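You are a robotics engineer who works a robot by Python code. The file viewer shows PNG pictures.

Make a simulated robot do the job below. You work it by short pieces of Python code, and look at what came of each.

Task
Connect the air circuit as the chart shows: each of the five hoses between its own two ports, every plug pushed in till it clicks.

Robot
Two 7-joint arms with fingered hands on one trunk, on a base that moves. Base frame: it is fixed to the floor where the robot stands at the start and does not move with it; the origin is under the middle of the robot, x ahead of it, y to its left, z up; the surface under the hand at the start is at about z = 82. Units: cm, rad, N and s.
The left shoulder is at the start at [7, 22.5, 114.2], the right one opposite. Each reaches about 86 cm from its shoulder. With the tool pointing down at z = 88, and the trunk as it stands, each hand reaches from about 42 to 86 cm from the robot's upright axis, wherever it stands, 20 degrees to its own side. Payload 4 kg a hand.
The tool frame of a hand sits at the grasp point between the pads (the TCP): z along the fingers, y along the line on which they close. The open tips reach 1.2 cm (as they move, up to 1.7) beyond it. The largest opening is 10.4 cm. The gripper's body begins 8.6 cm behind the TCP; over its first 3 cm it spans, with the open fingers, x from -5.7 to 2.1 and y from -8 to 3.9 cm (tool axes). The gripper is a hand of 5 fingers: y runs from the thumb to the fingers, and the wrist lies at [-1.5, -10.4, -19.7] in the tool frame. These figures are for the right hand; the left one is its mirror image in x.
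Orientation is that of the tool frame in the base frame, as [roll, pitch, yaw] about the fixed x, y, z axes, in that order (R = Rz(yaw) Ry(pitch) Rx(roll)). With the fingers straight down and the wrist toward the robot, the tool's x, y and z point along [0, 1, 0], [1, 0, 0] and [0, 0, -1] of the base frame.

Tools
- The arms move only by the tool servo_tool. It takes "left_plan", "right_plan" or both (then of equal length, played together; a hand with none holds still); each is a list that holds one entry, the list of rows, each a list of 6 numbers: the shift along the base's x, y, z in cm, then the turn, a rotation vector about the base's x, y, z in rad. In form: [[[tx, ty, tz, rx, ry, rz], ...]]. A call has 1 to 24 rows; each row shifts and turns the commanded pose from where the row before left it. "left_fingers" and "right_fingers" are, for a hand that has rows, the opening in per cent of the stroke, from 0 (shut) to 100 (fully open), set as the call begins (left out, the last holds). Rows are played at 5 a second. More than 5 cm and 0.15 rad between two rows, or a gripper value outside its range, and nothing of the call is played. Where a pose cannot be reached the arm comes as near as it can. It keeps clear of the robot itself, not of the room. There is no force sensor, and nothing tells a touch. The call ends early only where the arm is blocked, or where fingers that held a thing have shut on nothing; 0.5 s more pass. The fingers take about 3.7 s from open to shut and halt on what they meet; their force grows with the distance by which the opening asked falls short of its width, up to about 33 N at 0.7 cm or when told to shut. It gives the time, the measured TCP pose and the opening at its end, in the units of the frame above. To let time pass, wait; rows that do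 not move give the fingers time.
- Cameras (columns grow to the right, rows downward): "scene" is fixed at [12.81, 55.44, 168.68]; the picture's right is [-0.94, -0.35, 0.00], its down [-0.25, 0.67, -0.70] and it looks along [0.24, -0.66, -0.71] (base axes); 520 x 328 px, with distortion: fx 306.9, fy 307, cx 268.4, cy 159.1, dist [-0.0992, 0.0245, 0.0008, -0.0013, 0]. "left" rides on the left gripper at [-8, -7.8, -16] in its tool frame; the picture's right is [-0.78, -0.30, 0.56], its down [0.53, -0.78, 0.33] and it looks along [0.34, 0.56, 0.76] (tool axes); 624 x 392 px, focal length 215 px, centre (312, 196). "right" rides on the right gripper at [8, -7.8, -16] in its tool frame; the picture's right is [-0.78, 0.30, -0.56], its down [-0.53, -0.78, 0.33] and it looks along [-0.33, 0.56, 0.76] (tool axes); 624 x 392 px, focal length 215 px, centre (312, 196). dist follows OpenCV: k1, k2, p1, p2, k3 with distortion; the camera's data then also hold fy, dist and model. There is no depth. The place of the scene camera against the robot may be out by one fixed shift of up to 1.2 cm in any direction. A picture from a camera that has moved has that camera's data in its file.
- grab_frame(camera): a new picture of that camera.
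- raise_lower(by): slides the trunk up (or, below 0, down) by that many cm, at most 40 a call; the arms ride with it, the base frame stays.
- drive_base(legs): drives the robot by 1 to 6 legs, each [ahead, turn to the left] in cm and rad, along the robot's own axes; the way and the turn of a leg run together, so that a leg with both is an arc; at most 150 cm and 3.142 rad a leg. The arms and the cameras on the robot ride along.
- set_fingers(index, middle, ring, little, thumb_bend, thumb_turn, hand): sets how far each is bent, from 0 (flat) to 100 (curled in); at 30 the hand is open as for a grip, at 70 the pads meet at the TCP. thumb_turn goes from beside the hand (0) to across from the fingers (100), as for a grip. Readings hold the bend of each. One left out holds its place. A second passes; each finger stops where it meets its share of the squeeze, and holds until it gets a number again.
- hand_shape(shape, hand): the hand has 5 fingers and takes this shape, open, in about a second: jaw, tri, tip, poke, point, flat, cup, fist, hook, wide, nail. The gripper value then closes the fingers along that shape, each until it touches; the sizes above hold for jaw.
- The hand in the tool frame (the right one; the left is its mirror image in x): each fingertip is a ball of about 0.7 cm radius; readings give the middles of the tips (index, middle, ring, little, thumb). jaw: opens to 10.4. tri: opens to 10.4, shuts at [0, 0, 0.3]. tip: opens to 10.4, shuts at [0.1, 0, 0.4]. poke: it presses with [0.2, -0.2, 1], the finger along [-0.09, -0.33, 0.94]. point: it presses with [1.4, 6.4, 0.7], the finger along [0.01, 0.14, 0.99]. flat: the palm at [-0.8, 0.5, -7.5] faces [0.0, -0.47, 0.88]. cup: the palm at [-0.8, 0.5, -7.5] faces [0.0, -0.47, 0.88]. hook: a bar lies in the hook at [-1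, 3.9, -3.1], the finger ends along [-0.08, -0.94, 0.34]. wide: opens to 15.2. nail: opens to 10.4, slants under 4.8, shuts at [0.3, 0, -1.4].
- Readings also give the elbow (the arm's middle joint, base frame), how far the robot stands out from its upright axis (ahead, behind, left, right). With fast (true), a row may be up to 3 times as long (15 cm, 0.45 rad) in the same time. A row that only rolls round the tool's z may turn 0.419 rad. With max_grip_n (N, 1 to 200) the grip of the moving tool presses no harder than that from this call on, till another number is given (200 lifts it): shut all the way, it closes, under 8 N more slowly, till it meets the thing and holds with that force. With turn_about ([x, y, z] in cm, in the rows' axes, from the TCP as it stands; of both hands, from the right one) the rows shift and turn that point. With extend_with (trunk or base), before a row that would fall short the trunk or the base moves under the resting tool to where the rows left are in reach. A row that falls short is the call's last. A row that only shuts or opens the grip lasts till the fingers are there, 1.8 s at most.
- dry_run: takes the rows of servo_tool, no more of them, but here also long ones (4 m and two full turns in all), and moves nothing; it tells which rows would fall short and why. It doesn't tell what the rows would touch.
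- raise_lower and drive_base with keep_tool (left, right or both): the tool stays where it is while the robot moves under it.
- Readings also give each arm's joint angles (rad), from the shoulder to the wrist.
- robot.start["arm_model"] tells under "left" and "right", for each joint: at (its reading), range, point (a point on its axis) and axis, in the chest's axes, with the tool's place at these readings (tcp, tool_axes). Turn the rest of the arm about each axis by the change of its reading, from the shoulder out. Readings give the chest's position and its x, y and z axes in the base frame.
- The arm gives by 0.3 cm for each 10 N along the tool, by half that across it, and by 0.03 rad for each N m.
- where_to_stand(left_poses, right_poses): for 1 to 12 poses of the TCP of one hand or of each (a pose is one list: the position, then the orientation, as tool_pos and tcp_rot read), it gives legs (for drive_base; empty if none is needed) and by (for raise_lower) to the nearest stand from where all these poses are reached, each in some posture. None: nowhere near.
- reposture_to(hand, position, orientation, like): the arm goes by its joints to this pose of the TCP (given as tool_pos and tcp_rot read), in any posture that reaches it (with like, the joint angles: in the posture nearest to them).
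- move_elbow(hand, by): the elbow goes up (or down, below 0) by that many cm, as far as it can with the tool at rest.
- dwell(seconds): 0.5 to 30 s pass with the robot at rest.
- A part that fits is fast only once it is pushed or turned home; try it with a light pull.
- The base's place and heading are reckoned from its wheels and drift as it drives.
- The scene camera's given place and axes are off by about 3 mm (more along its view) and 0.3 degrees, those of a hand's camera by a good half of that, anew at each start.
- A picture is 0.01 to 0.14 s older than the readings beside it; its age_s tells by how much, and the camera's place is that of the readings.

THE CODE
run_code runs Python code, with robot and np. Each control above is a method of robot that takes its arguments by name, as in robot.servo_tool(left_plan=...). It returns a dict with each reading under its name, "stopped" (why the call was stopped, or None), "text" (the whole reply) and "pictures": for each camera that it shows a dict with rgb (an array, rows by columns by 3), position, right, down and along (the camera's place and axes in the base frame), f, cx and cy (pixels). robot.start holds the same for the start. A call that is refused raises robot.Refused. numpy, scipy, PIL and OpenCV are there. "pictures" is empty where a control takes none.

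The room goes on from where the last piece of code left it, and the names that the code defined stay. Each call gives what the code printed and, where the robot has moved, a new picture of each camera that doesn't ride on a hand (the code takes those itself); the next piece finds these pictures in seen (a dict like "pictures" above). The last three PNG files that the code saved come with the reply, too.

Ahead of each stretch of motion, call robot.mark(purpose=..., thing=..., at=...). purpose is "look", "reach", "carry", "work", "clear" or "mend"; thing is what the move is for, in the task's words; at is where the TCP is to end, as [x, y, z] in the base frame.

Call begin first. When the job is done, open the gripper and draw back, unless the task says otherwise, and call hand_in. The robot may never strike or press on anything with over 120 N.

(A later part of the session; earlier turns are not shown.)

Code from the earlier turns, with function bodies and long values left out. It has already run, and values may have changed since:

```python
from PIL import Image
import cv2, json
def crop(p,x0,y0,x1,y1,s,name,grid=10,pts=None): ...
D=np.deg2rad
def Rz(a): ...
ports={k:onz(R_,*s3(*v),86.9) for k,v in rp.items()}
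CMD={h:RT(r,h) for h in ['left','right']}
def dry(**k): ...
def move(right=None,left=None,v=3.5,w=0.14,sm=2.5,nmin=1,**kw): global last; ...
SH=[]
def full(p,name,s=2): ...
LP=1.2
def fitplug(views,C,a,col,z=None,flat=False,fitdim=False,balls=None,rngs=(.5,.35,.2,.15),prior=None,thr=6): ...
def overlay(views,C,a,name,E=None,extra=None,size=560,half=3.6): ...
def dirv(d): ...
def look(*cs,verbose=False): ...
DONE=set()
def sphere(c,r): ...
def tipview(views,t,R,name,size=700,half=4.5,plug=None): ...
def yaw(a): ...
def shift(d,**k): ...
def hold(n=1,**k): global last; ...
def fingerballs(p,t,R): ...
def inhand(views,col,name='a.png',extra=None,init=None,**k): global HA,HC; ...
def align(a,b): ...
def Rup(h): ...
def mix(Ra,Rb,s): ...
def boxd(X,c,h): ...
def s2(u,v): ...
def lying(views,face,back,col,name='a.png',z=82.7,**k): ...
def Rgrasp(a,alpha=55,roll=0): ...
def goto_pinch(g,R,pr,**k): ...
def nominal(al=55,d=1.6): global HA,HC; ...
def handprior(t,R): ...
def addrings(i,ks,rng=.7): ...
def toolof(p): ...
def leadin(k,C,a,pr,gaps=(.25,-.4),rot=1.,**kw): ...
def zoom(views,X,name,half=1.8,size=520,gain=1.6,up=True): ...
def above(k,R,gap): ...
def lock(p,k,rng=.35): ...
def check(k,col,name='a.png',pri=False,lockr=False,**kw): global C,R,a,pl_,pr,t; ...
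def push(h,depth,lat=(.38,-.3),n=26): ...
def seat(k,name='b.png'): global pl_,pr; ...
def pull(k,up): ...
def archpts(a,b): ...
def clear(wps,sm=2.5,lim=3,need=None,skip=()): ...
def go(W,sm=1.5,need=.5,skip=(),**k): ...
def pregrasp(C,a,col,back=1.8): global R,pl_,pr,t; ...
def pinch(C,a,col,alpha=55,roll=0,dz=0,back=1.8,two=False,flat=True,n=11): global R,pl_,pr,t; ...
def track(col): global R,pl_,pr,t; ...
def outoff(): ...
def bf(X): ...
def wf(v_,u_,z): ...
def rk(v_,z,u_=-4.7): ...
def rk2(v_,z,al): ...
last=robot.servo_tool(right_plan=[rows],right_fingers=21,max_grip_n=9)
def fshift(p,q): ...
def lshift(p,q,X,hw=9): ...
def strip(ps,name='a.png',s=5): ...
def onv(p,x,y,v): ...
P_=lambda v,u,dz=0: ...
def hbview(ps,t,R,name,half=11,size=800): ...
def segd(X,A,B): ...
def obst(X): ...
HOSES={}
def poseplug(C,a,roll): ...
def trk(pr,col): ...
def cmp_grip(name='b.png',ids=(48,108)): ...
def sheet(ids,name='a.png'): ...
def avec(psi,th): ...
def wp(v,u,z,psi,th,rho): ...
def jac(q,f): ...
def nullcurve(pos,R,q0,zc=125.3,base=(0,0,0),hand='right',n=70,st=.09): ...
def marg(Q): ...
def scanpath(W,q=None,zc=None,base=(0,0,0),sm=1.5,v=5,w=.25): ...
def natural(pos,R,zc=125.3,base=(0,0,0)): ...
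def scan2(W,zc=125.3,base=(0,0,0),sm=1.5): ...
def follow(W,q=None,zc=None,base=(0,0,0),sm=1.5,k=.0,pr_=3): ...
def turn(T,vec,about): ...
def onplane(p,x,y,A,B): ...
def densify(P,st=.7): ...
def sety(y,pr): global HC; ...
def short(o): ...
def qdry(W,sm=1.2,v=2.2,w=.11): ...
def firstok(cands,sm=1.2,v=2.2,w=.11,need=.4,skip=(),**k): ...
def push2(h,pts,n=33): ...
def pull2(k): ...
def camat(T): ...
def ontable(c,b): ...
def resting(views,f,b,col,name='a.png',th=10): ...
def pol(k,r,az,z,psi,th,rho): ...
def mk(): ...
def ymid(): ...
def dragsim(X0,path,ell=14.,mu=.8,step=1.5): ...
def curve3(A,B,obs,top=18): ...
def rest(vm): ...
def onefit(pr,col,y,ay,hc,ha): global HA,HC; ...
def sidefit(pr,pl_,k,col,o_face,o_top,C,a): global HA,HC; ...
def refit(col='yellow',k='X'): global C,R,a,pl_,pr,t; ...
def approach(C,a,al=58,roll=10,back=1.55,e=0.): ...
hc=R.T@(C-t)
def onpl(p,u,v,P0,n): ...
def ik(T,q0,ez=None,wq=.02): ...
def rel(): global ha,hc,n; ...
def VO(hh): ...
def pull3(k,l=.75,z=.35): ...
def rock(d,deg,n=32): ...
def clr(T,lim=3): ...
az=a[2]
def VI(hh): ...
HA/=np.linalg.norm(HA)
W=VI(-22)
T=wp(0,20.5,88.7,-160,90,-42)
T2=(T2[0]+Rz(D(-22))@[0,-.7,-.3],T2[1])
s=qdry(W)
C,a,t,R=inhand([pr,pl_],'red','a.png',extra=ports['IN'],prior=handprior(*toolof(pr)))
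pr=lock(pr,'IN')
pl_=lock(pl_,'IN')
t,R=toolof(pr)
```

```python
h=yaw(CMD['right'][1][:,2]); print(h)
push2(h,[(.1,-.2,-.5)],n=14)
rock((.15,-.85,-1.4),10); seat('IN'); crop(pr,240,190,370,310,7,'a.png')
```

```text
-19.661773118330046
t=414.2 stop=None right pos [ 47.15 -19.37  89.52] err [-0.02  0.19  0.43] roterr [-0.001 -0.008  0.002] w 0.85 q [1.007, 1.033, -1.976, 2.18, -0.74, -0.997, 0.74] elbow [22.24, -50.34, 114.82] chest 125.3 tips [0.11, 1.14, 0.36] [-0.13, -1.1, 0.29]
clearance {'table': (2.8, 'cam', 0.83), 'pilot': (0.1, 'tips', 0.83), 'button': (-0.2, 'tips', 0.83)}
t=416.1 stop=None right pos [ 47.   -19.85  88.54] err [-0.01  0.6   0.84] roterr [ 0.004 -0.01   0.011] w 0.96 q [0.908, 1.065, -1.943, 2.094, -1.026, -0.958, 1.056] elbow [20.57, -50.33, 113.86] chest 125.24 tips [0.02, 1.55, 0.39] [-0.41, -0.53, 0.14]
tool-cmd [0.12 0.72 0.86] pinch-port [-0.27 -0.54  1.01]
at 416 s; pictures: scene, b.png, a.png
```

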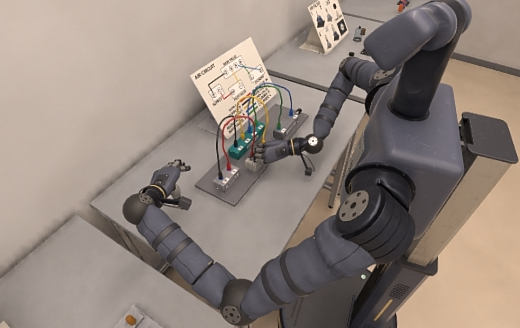

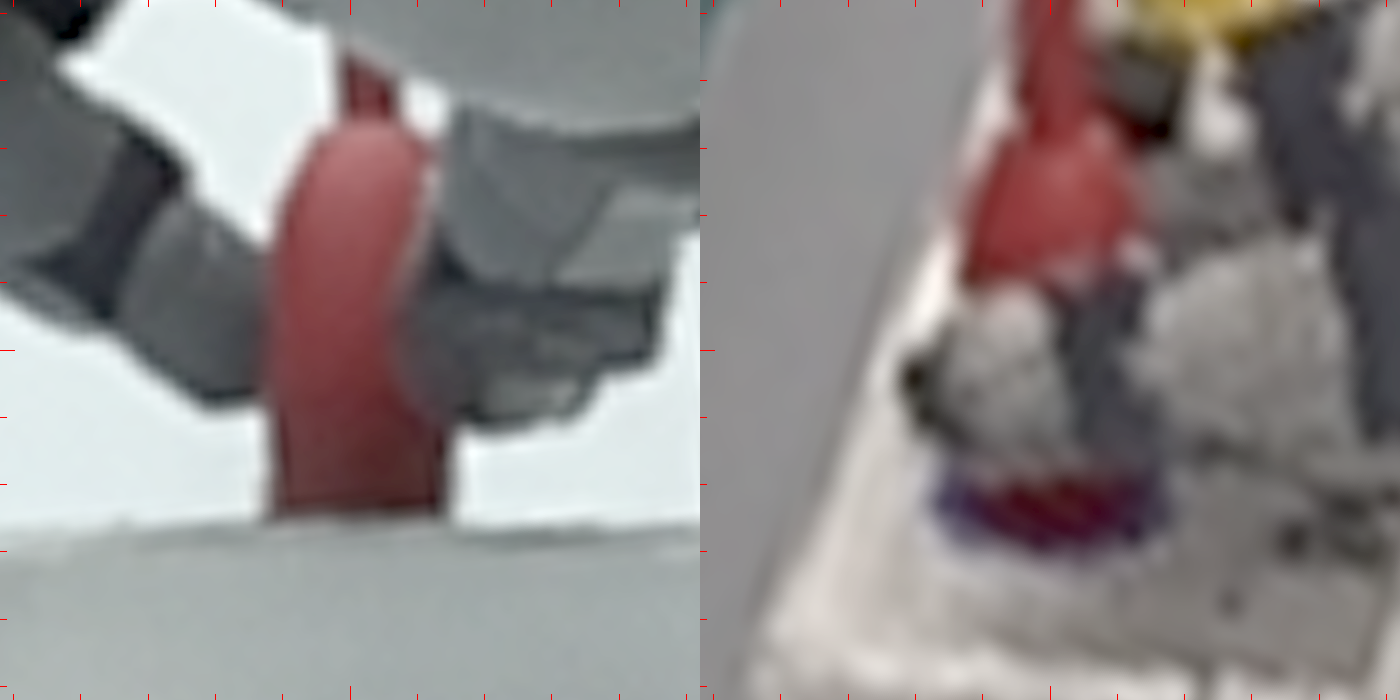

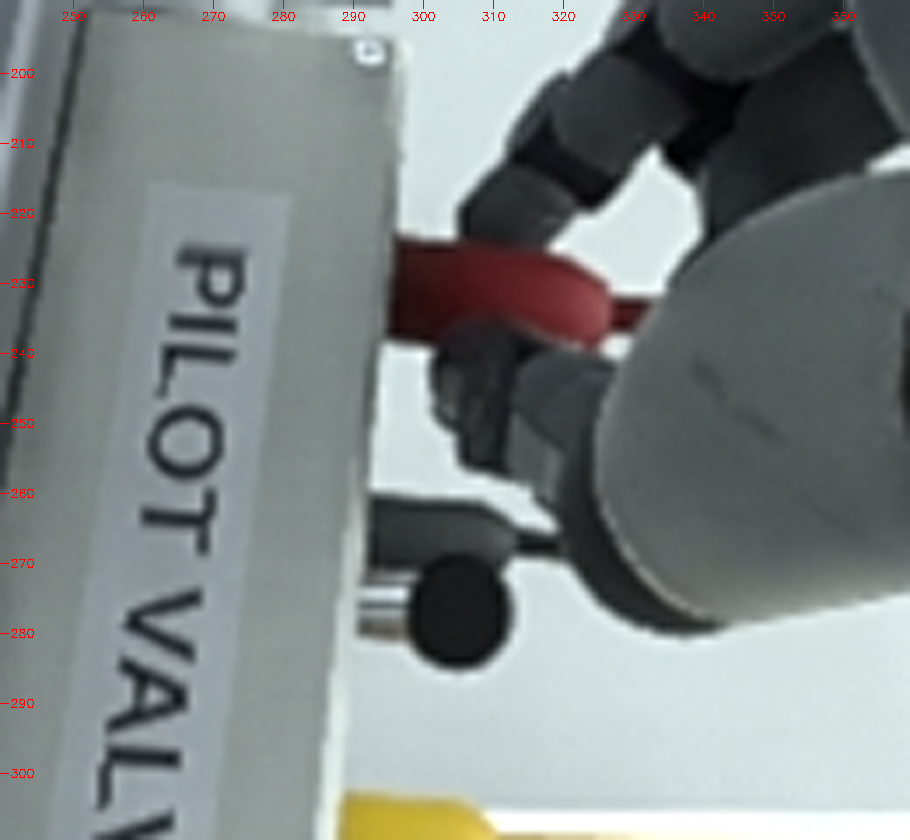

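```python
pull3('IN',.6,.4)
```

```text
t=418.0 stop=None right pos [ 47.28 -19.29  89.48] err [ 0.06 -0.05 -0.11] roterr [-0.     0.003  0.002] w 0.97 q [0.922, 1.058, -1.927, 2.135, -0.951, -0.967, 0.986] elbow [20.84, -50.34, 114.13] chest 125.25 tips [0.16, 1.05, 0.43] [0.33, -1.53, 0.41]
tool-cmd [-0.02  0.26 -0.14] pinch-port [-0.21  0.21  1.89]
at 418 s; pictures: scene, b.png
```

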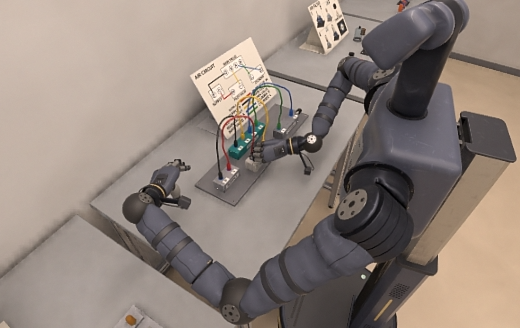

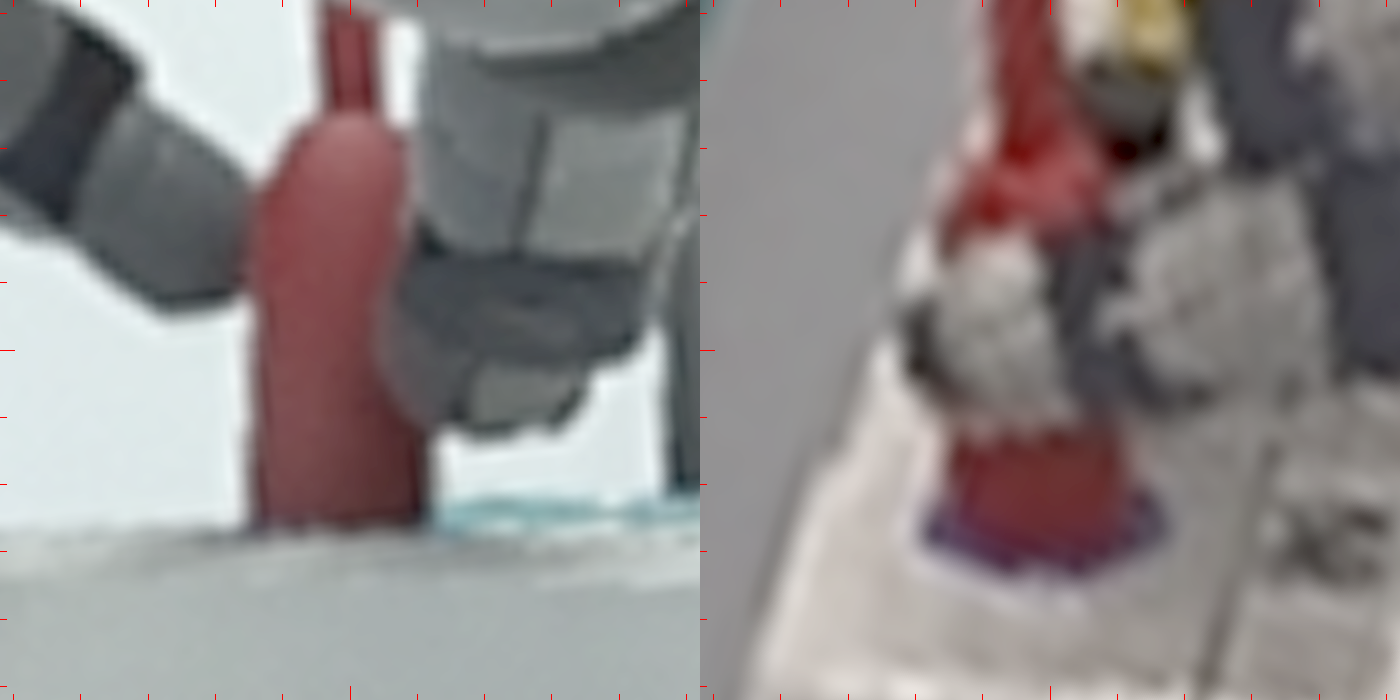

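```python
DONE.add('IN'); t0,Rc=CMD['right']; hv=dirv(h); nominal(58,1.6)
W=[(t0-2.8*hv+[0,0,1.],Rc),wp(-8,18.5,92,-193,88,0),wp(-15,10,95,-180,86,0)]
tl,Rl=CMD['left']; WL=[(tl+[-4,6,4],Rl)]
clear(W,sm=1.2); o=dry(right=W,left=WL,sm=1.2,v=2.5,w=.12)
```

```text
clearance {'pilot': (1.2, 'tips', 0.0), 'button': (1.2, 'tips', 0.0), 'plugIN': (-0.1, 'tips', 0.0)}
rows 10 every row is in reach
left fingertips at the last pose, as now bent (base frame): [[54.8, 9.6, 104.5], [56.4, 9.9, 104.2], [58.1, 10.5, 104.4], [59.4, 12.0, 105.8], [51.9, 19.8, 99.5]]
right fingertips at the last pose, as now bent (base frame): [[31.1, -25.9, 95.1], [26.6, -27.2, 99.5], [27.0, -27.4, 101.3], [27.3, -27.6, 102.5], [31.0, -28.5, 94.9]]
at 418 s; pictures: scene
```

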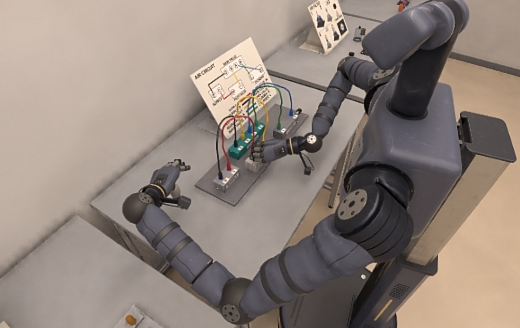

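```python
robot.mark(purpose='clear',thing='red plug in IN; hands clear of the circuit',at=W[-1][0].round(1).tolist())
hold(1,right_fingers=19,max_grip_n=8)
move(right=[(t0-4*hv+[0,0,1.4],Rc)],sm=0,v=1.5)
move(right=W[1:],left=WL,sm=1.2,v=1.6,w=.08,right_fingers=100)
pr,pl_,ps=look('right','left','scene'); full(pr,'a.png'); full(pl_,'c.png'); crop(ps,175,30,335,215,6,'b.png')
```

```text
t=419.3 stop=None right pos [ 47.26 -19.24  89.6 ] err [ 0.04 -0.    0.01] roterr [-0.002 -0.002  0.002] w 2.17 q [0.923, 1.058, -1.925, 2.136, -0.953, -0.967, 0.988] elbow [20.84, -50.34, 114.13] chest 125.26 tips [-0.07, 1.73, 0.34] [-0.04, -1.89, 0.35]
t=420.3 stop=None right pos [ 43.55 -17.76  91.07] err [0.1  0.13 0.08] roterr [-0.002 -0.     0.001] w 2.07 q [0.904, 1.066, -1.974, 2.258, -0.956, -1.073, 0.906] elbow [20.36, -50.34, 113.9] chest 125.16 tips [-0.07, 1.73, 0.34] [0.06, -1.76, 0.28]
t=423.3 stop=None right pos [ 31.04 -26.91  95.35] err [ 0.22  0.13 -0.01] roterr [ 0.006 -0.002 -0.001] w 10.41 q [1.073, 1.873, -2.073, 2.492, -1.829, -0.199, 1.504] elbow [-0.41, -54.45, 128.34] chest 125.16 tips [0.04, 5.89, 0.21] [-0.04, -5.97, 0.23]
t=423.3 stop=None left pos [ 53.63  14.8  102.09] err [-0.23 -0.03 -0.04] roterr [ 0.007 -0.002  0.004] w 10.36 q [0.588, 0.564, -0.274, 1.613, 1.625, -1.398, -0.789] elbow [24.52, 39.98, 102.57] chest 125.16 tips [-0.61, 5.8, 0.32] [-0.01, -5.88, 0.14]
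at 423 s; pictures: scene, a.png, c.png, b.png
```

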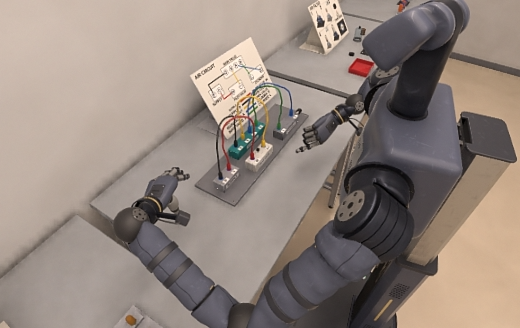

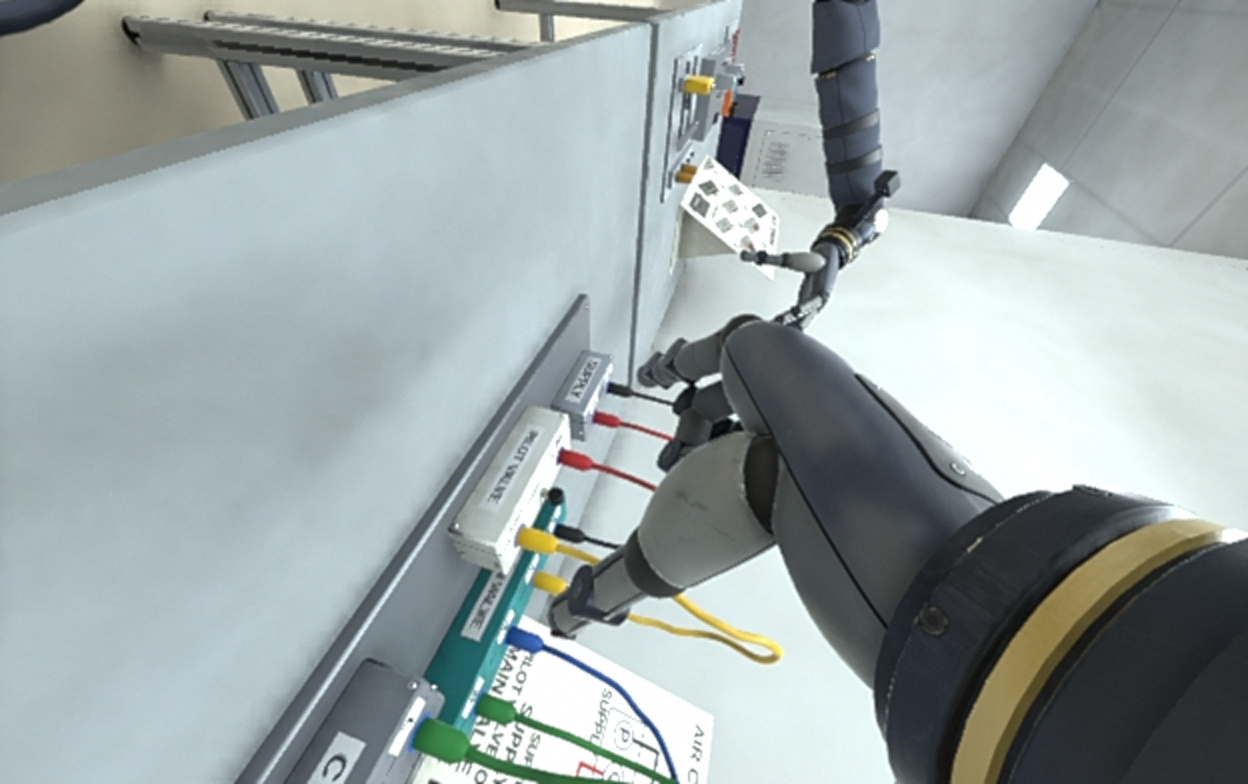

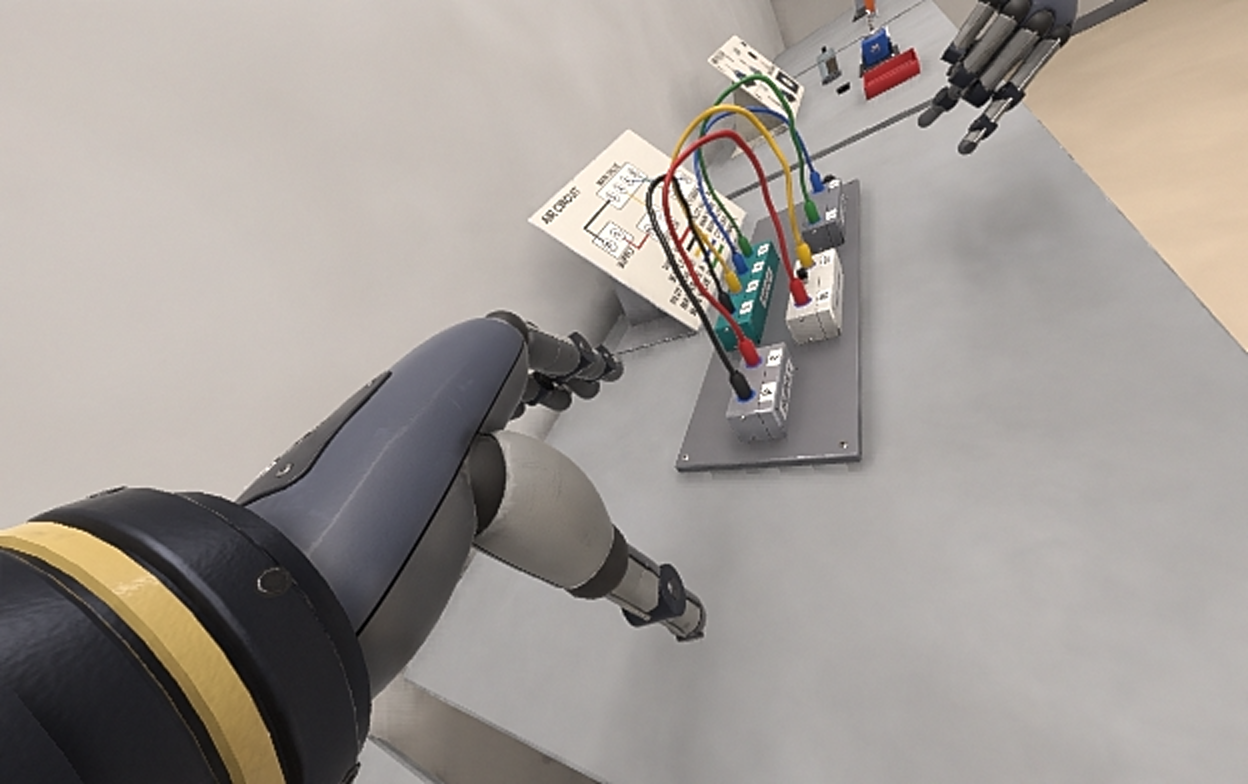

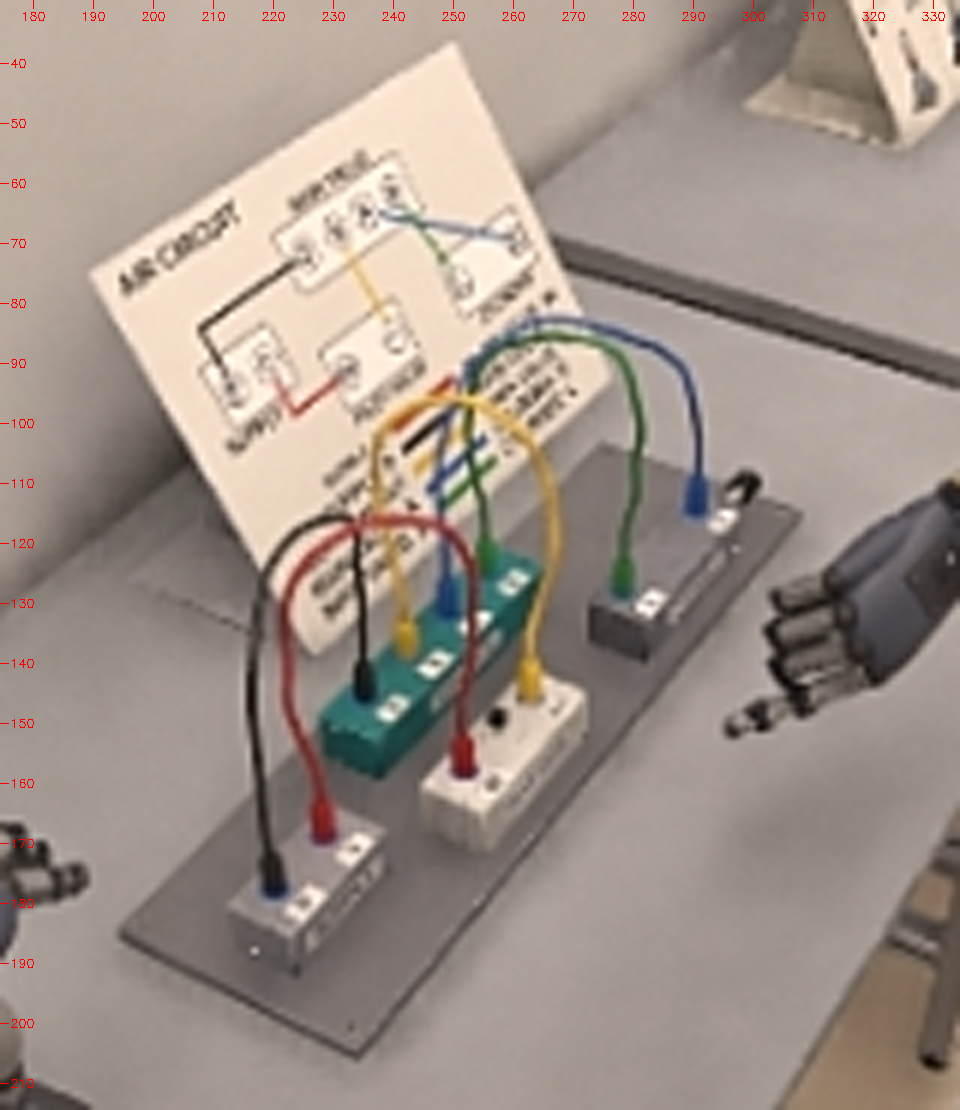

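```python
tiles=[]
for k in ['P','Q','IN','OUT','S','X','A','B','L','R']:
    p=pr if k!='R' else pl_
    zoom([p],ports[k]+[0,0,1.3],'t.png',2.4,300,gain=1.5); im=np.array(Image.open('t.png')).copy(); cv2.putText(im,k,(8,28),0,.9,(255,0,255),2); tiles.append(im)
Image.fromarray(np.vstack([np.hstack(tiles[:5]),np.hstack(tiles[5:])])).save('a.png')
s0=robot.start['pictures']['scene']['rgb']
Image.fromarray(cv2.resize(np.hstack([s0[0:260,150:400],ps['rgb'][0:260,150:400]]),None,fx=3,fy=3,interpolation=cv2.INTER_CUBIC)).save('b.png')
zoom([ps,pl_],ports['R']+[0,0,1.3],'c.png',2.4,400)
```

```text
at 423 s; pictures: a.png, b.png, c.png
```

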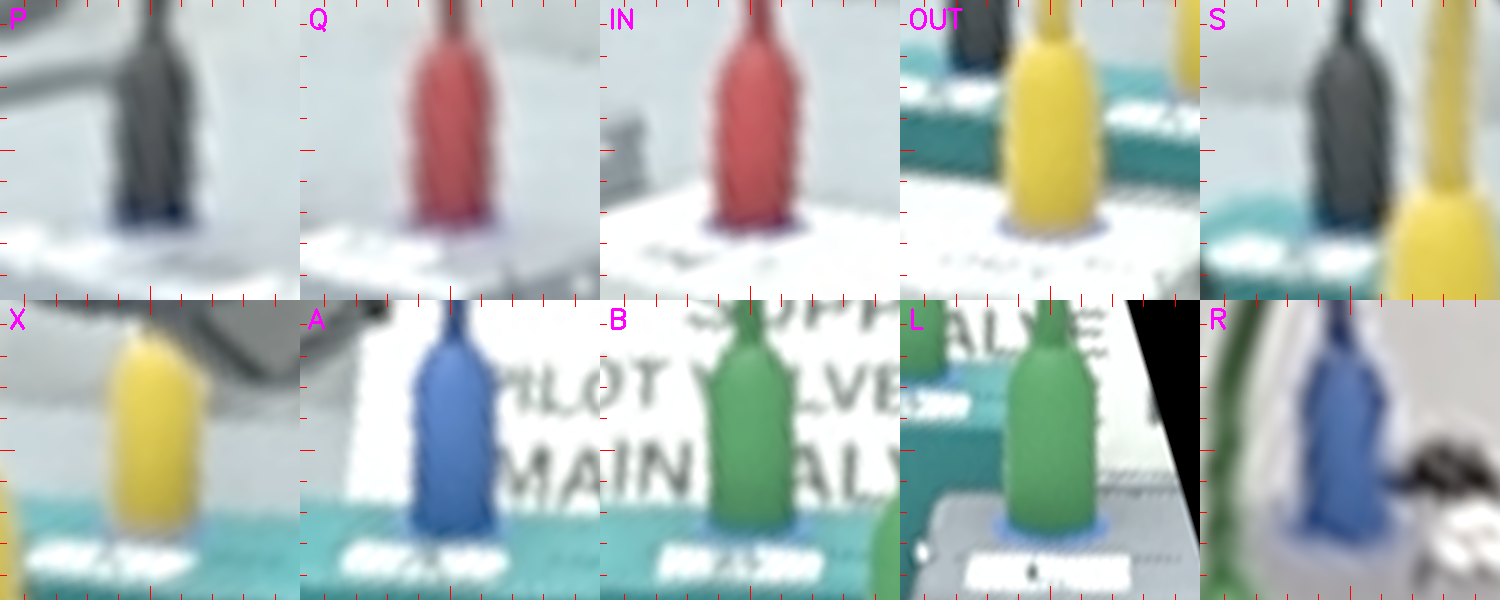

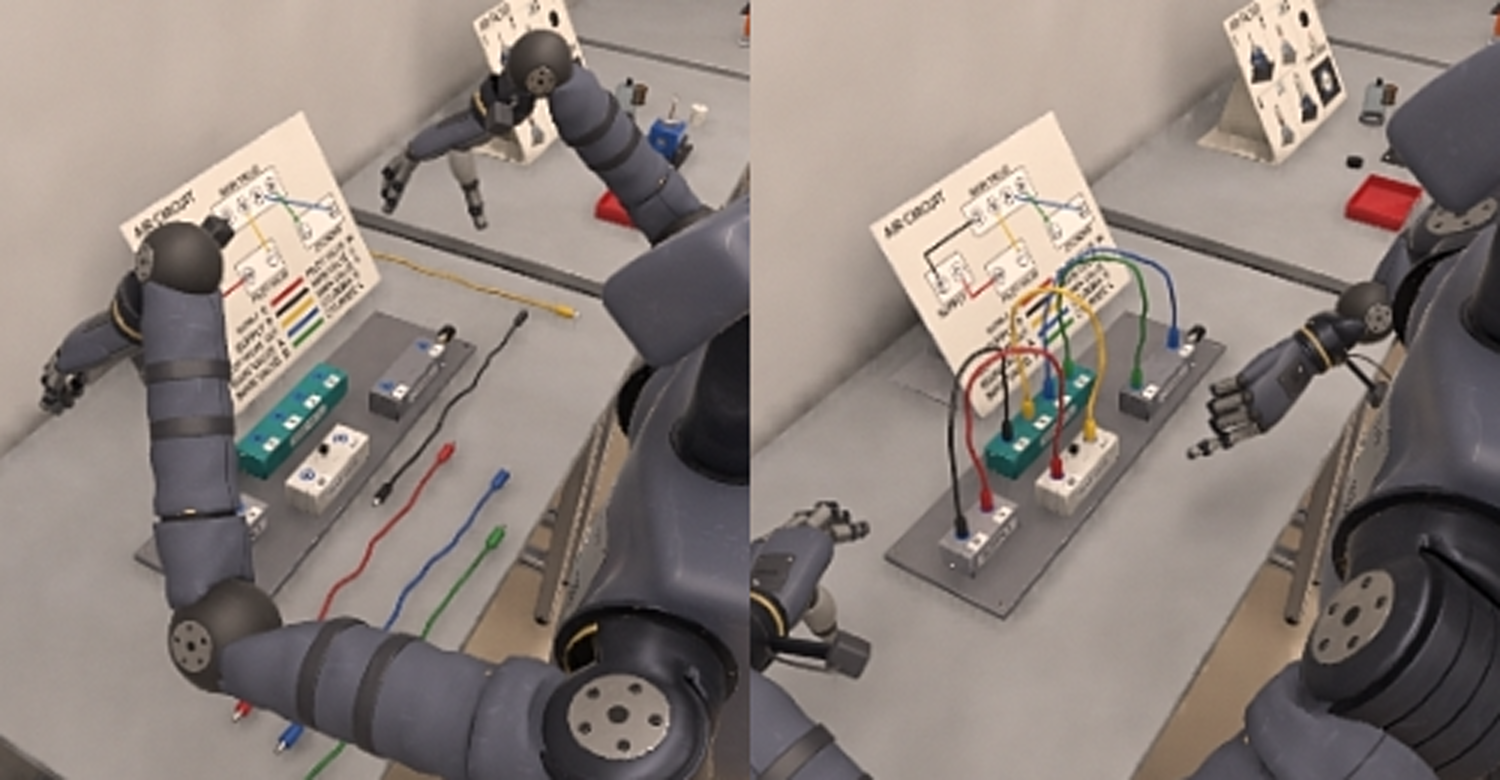

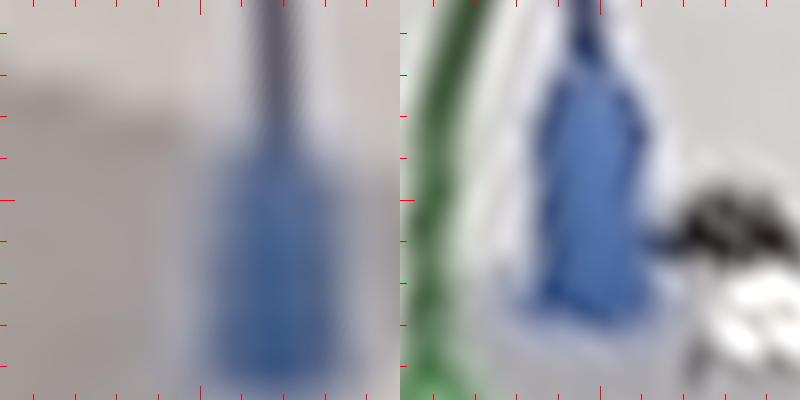

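Request:
hand_in()

```text
Handed in.
```

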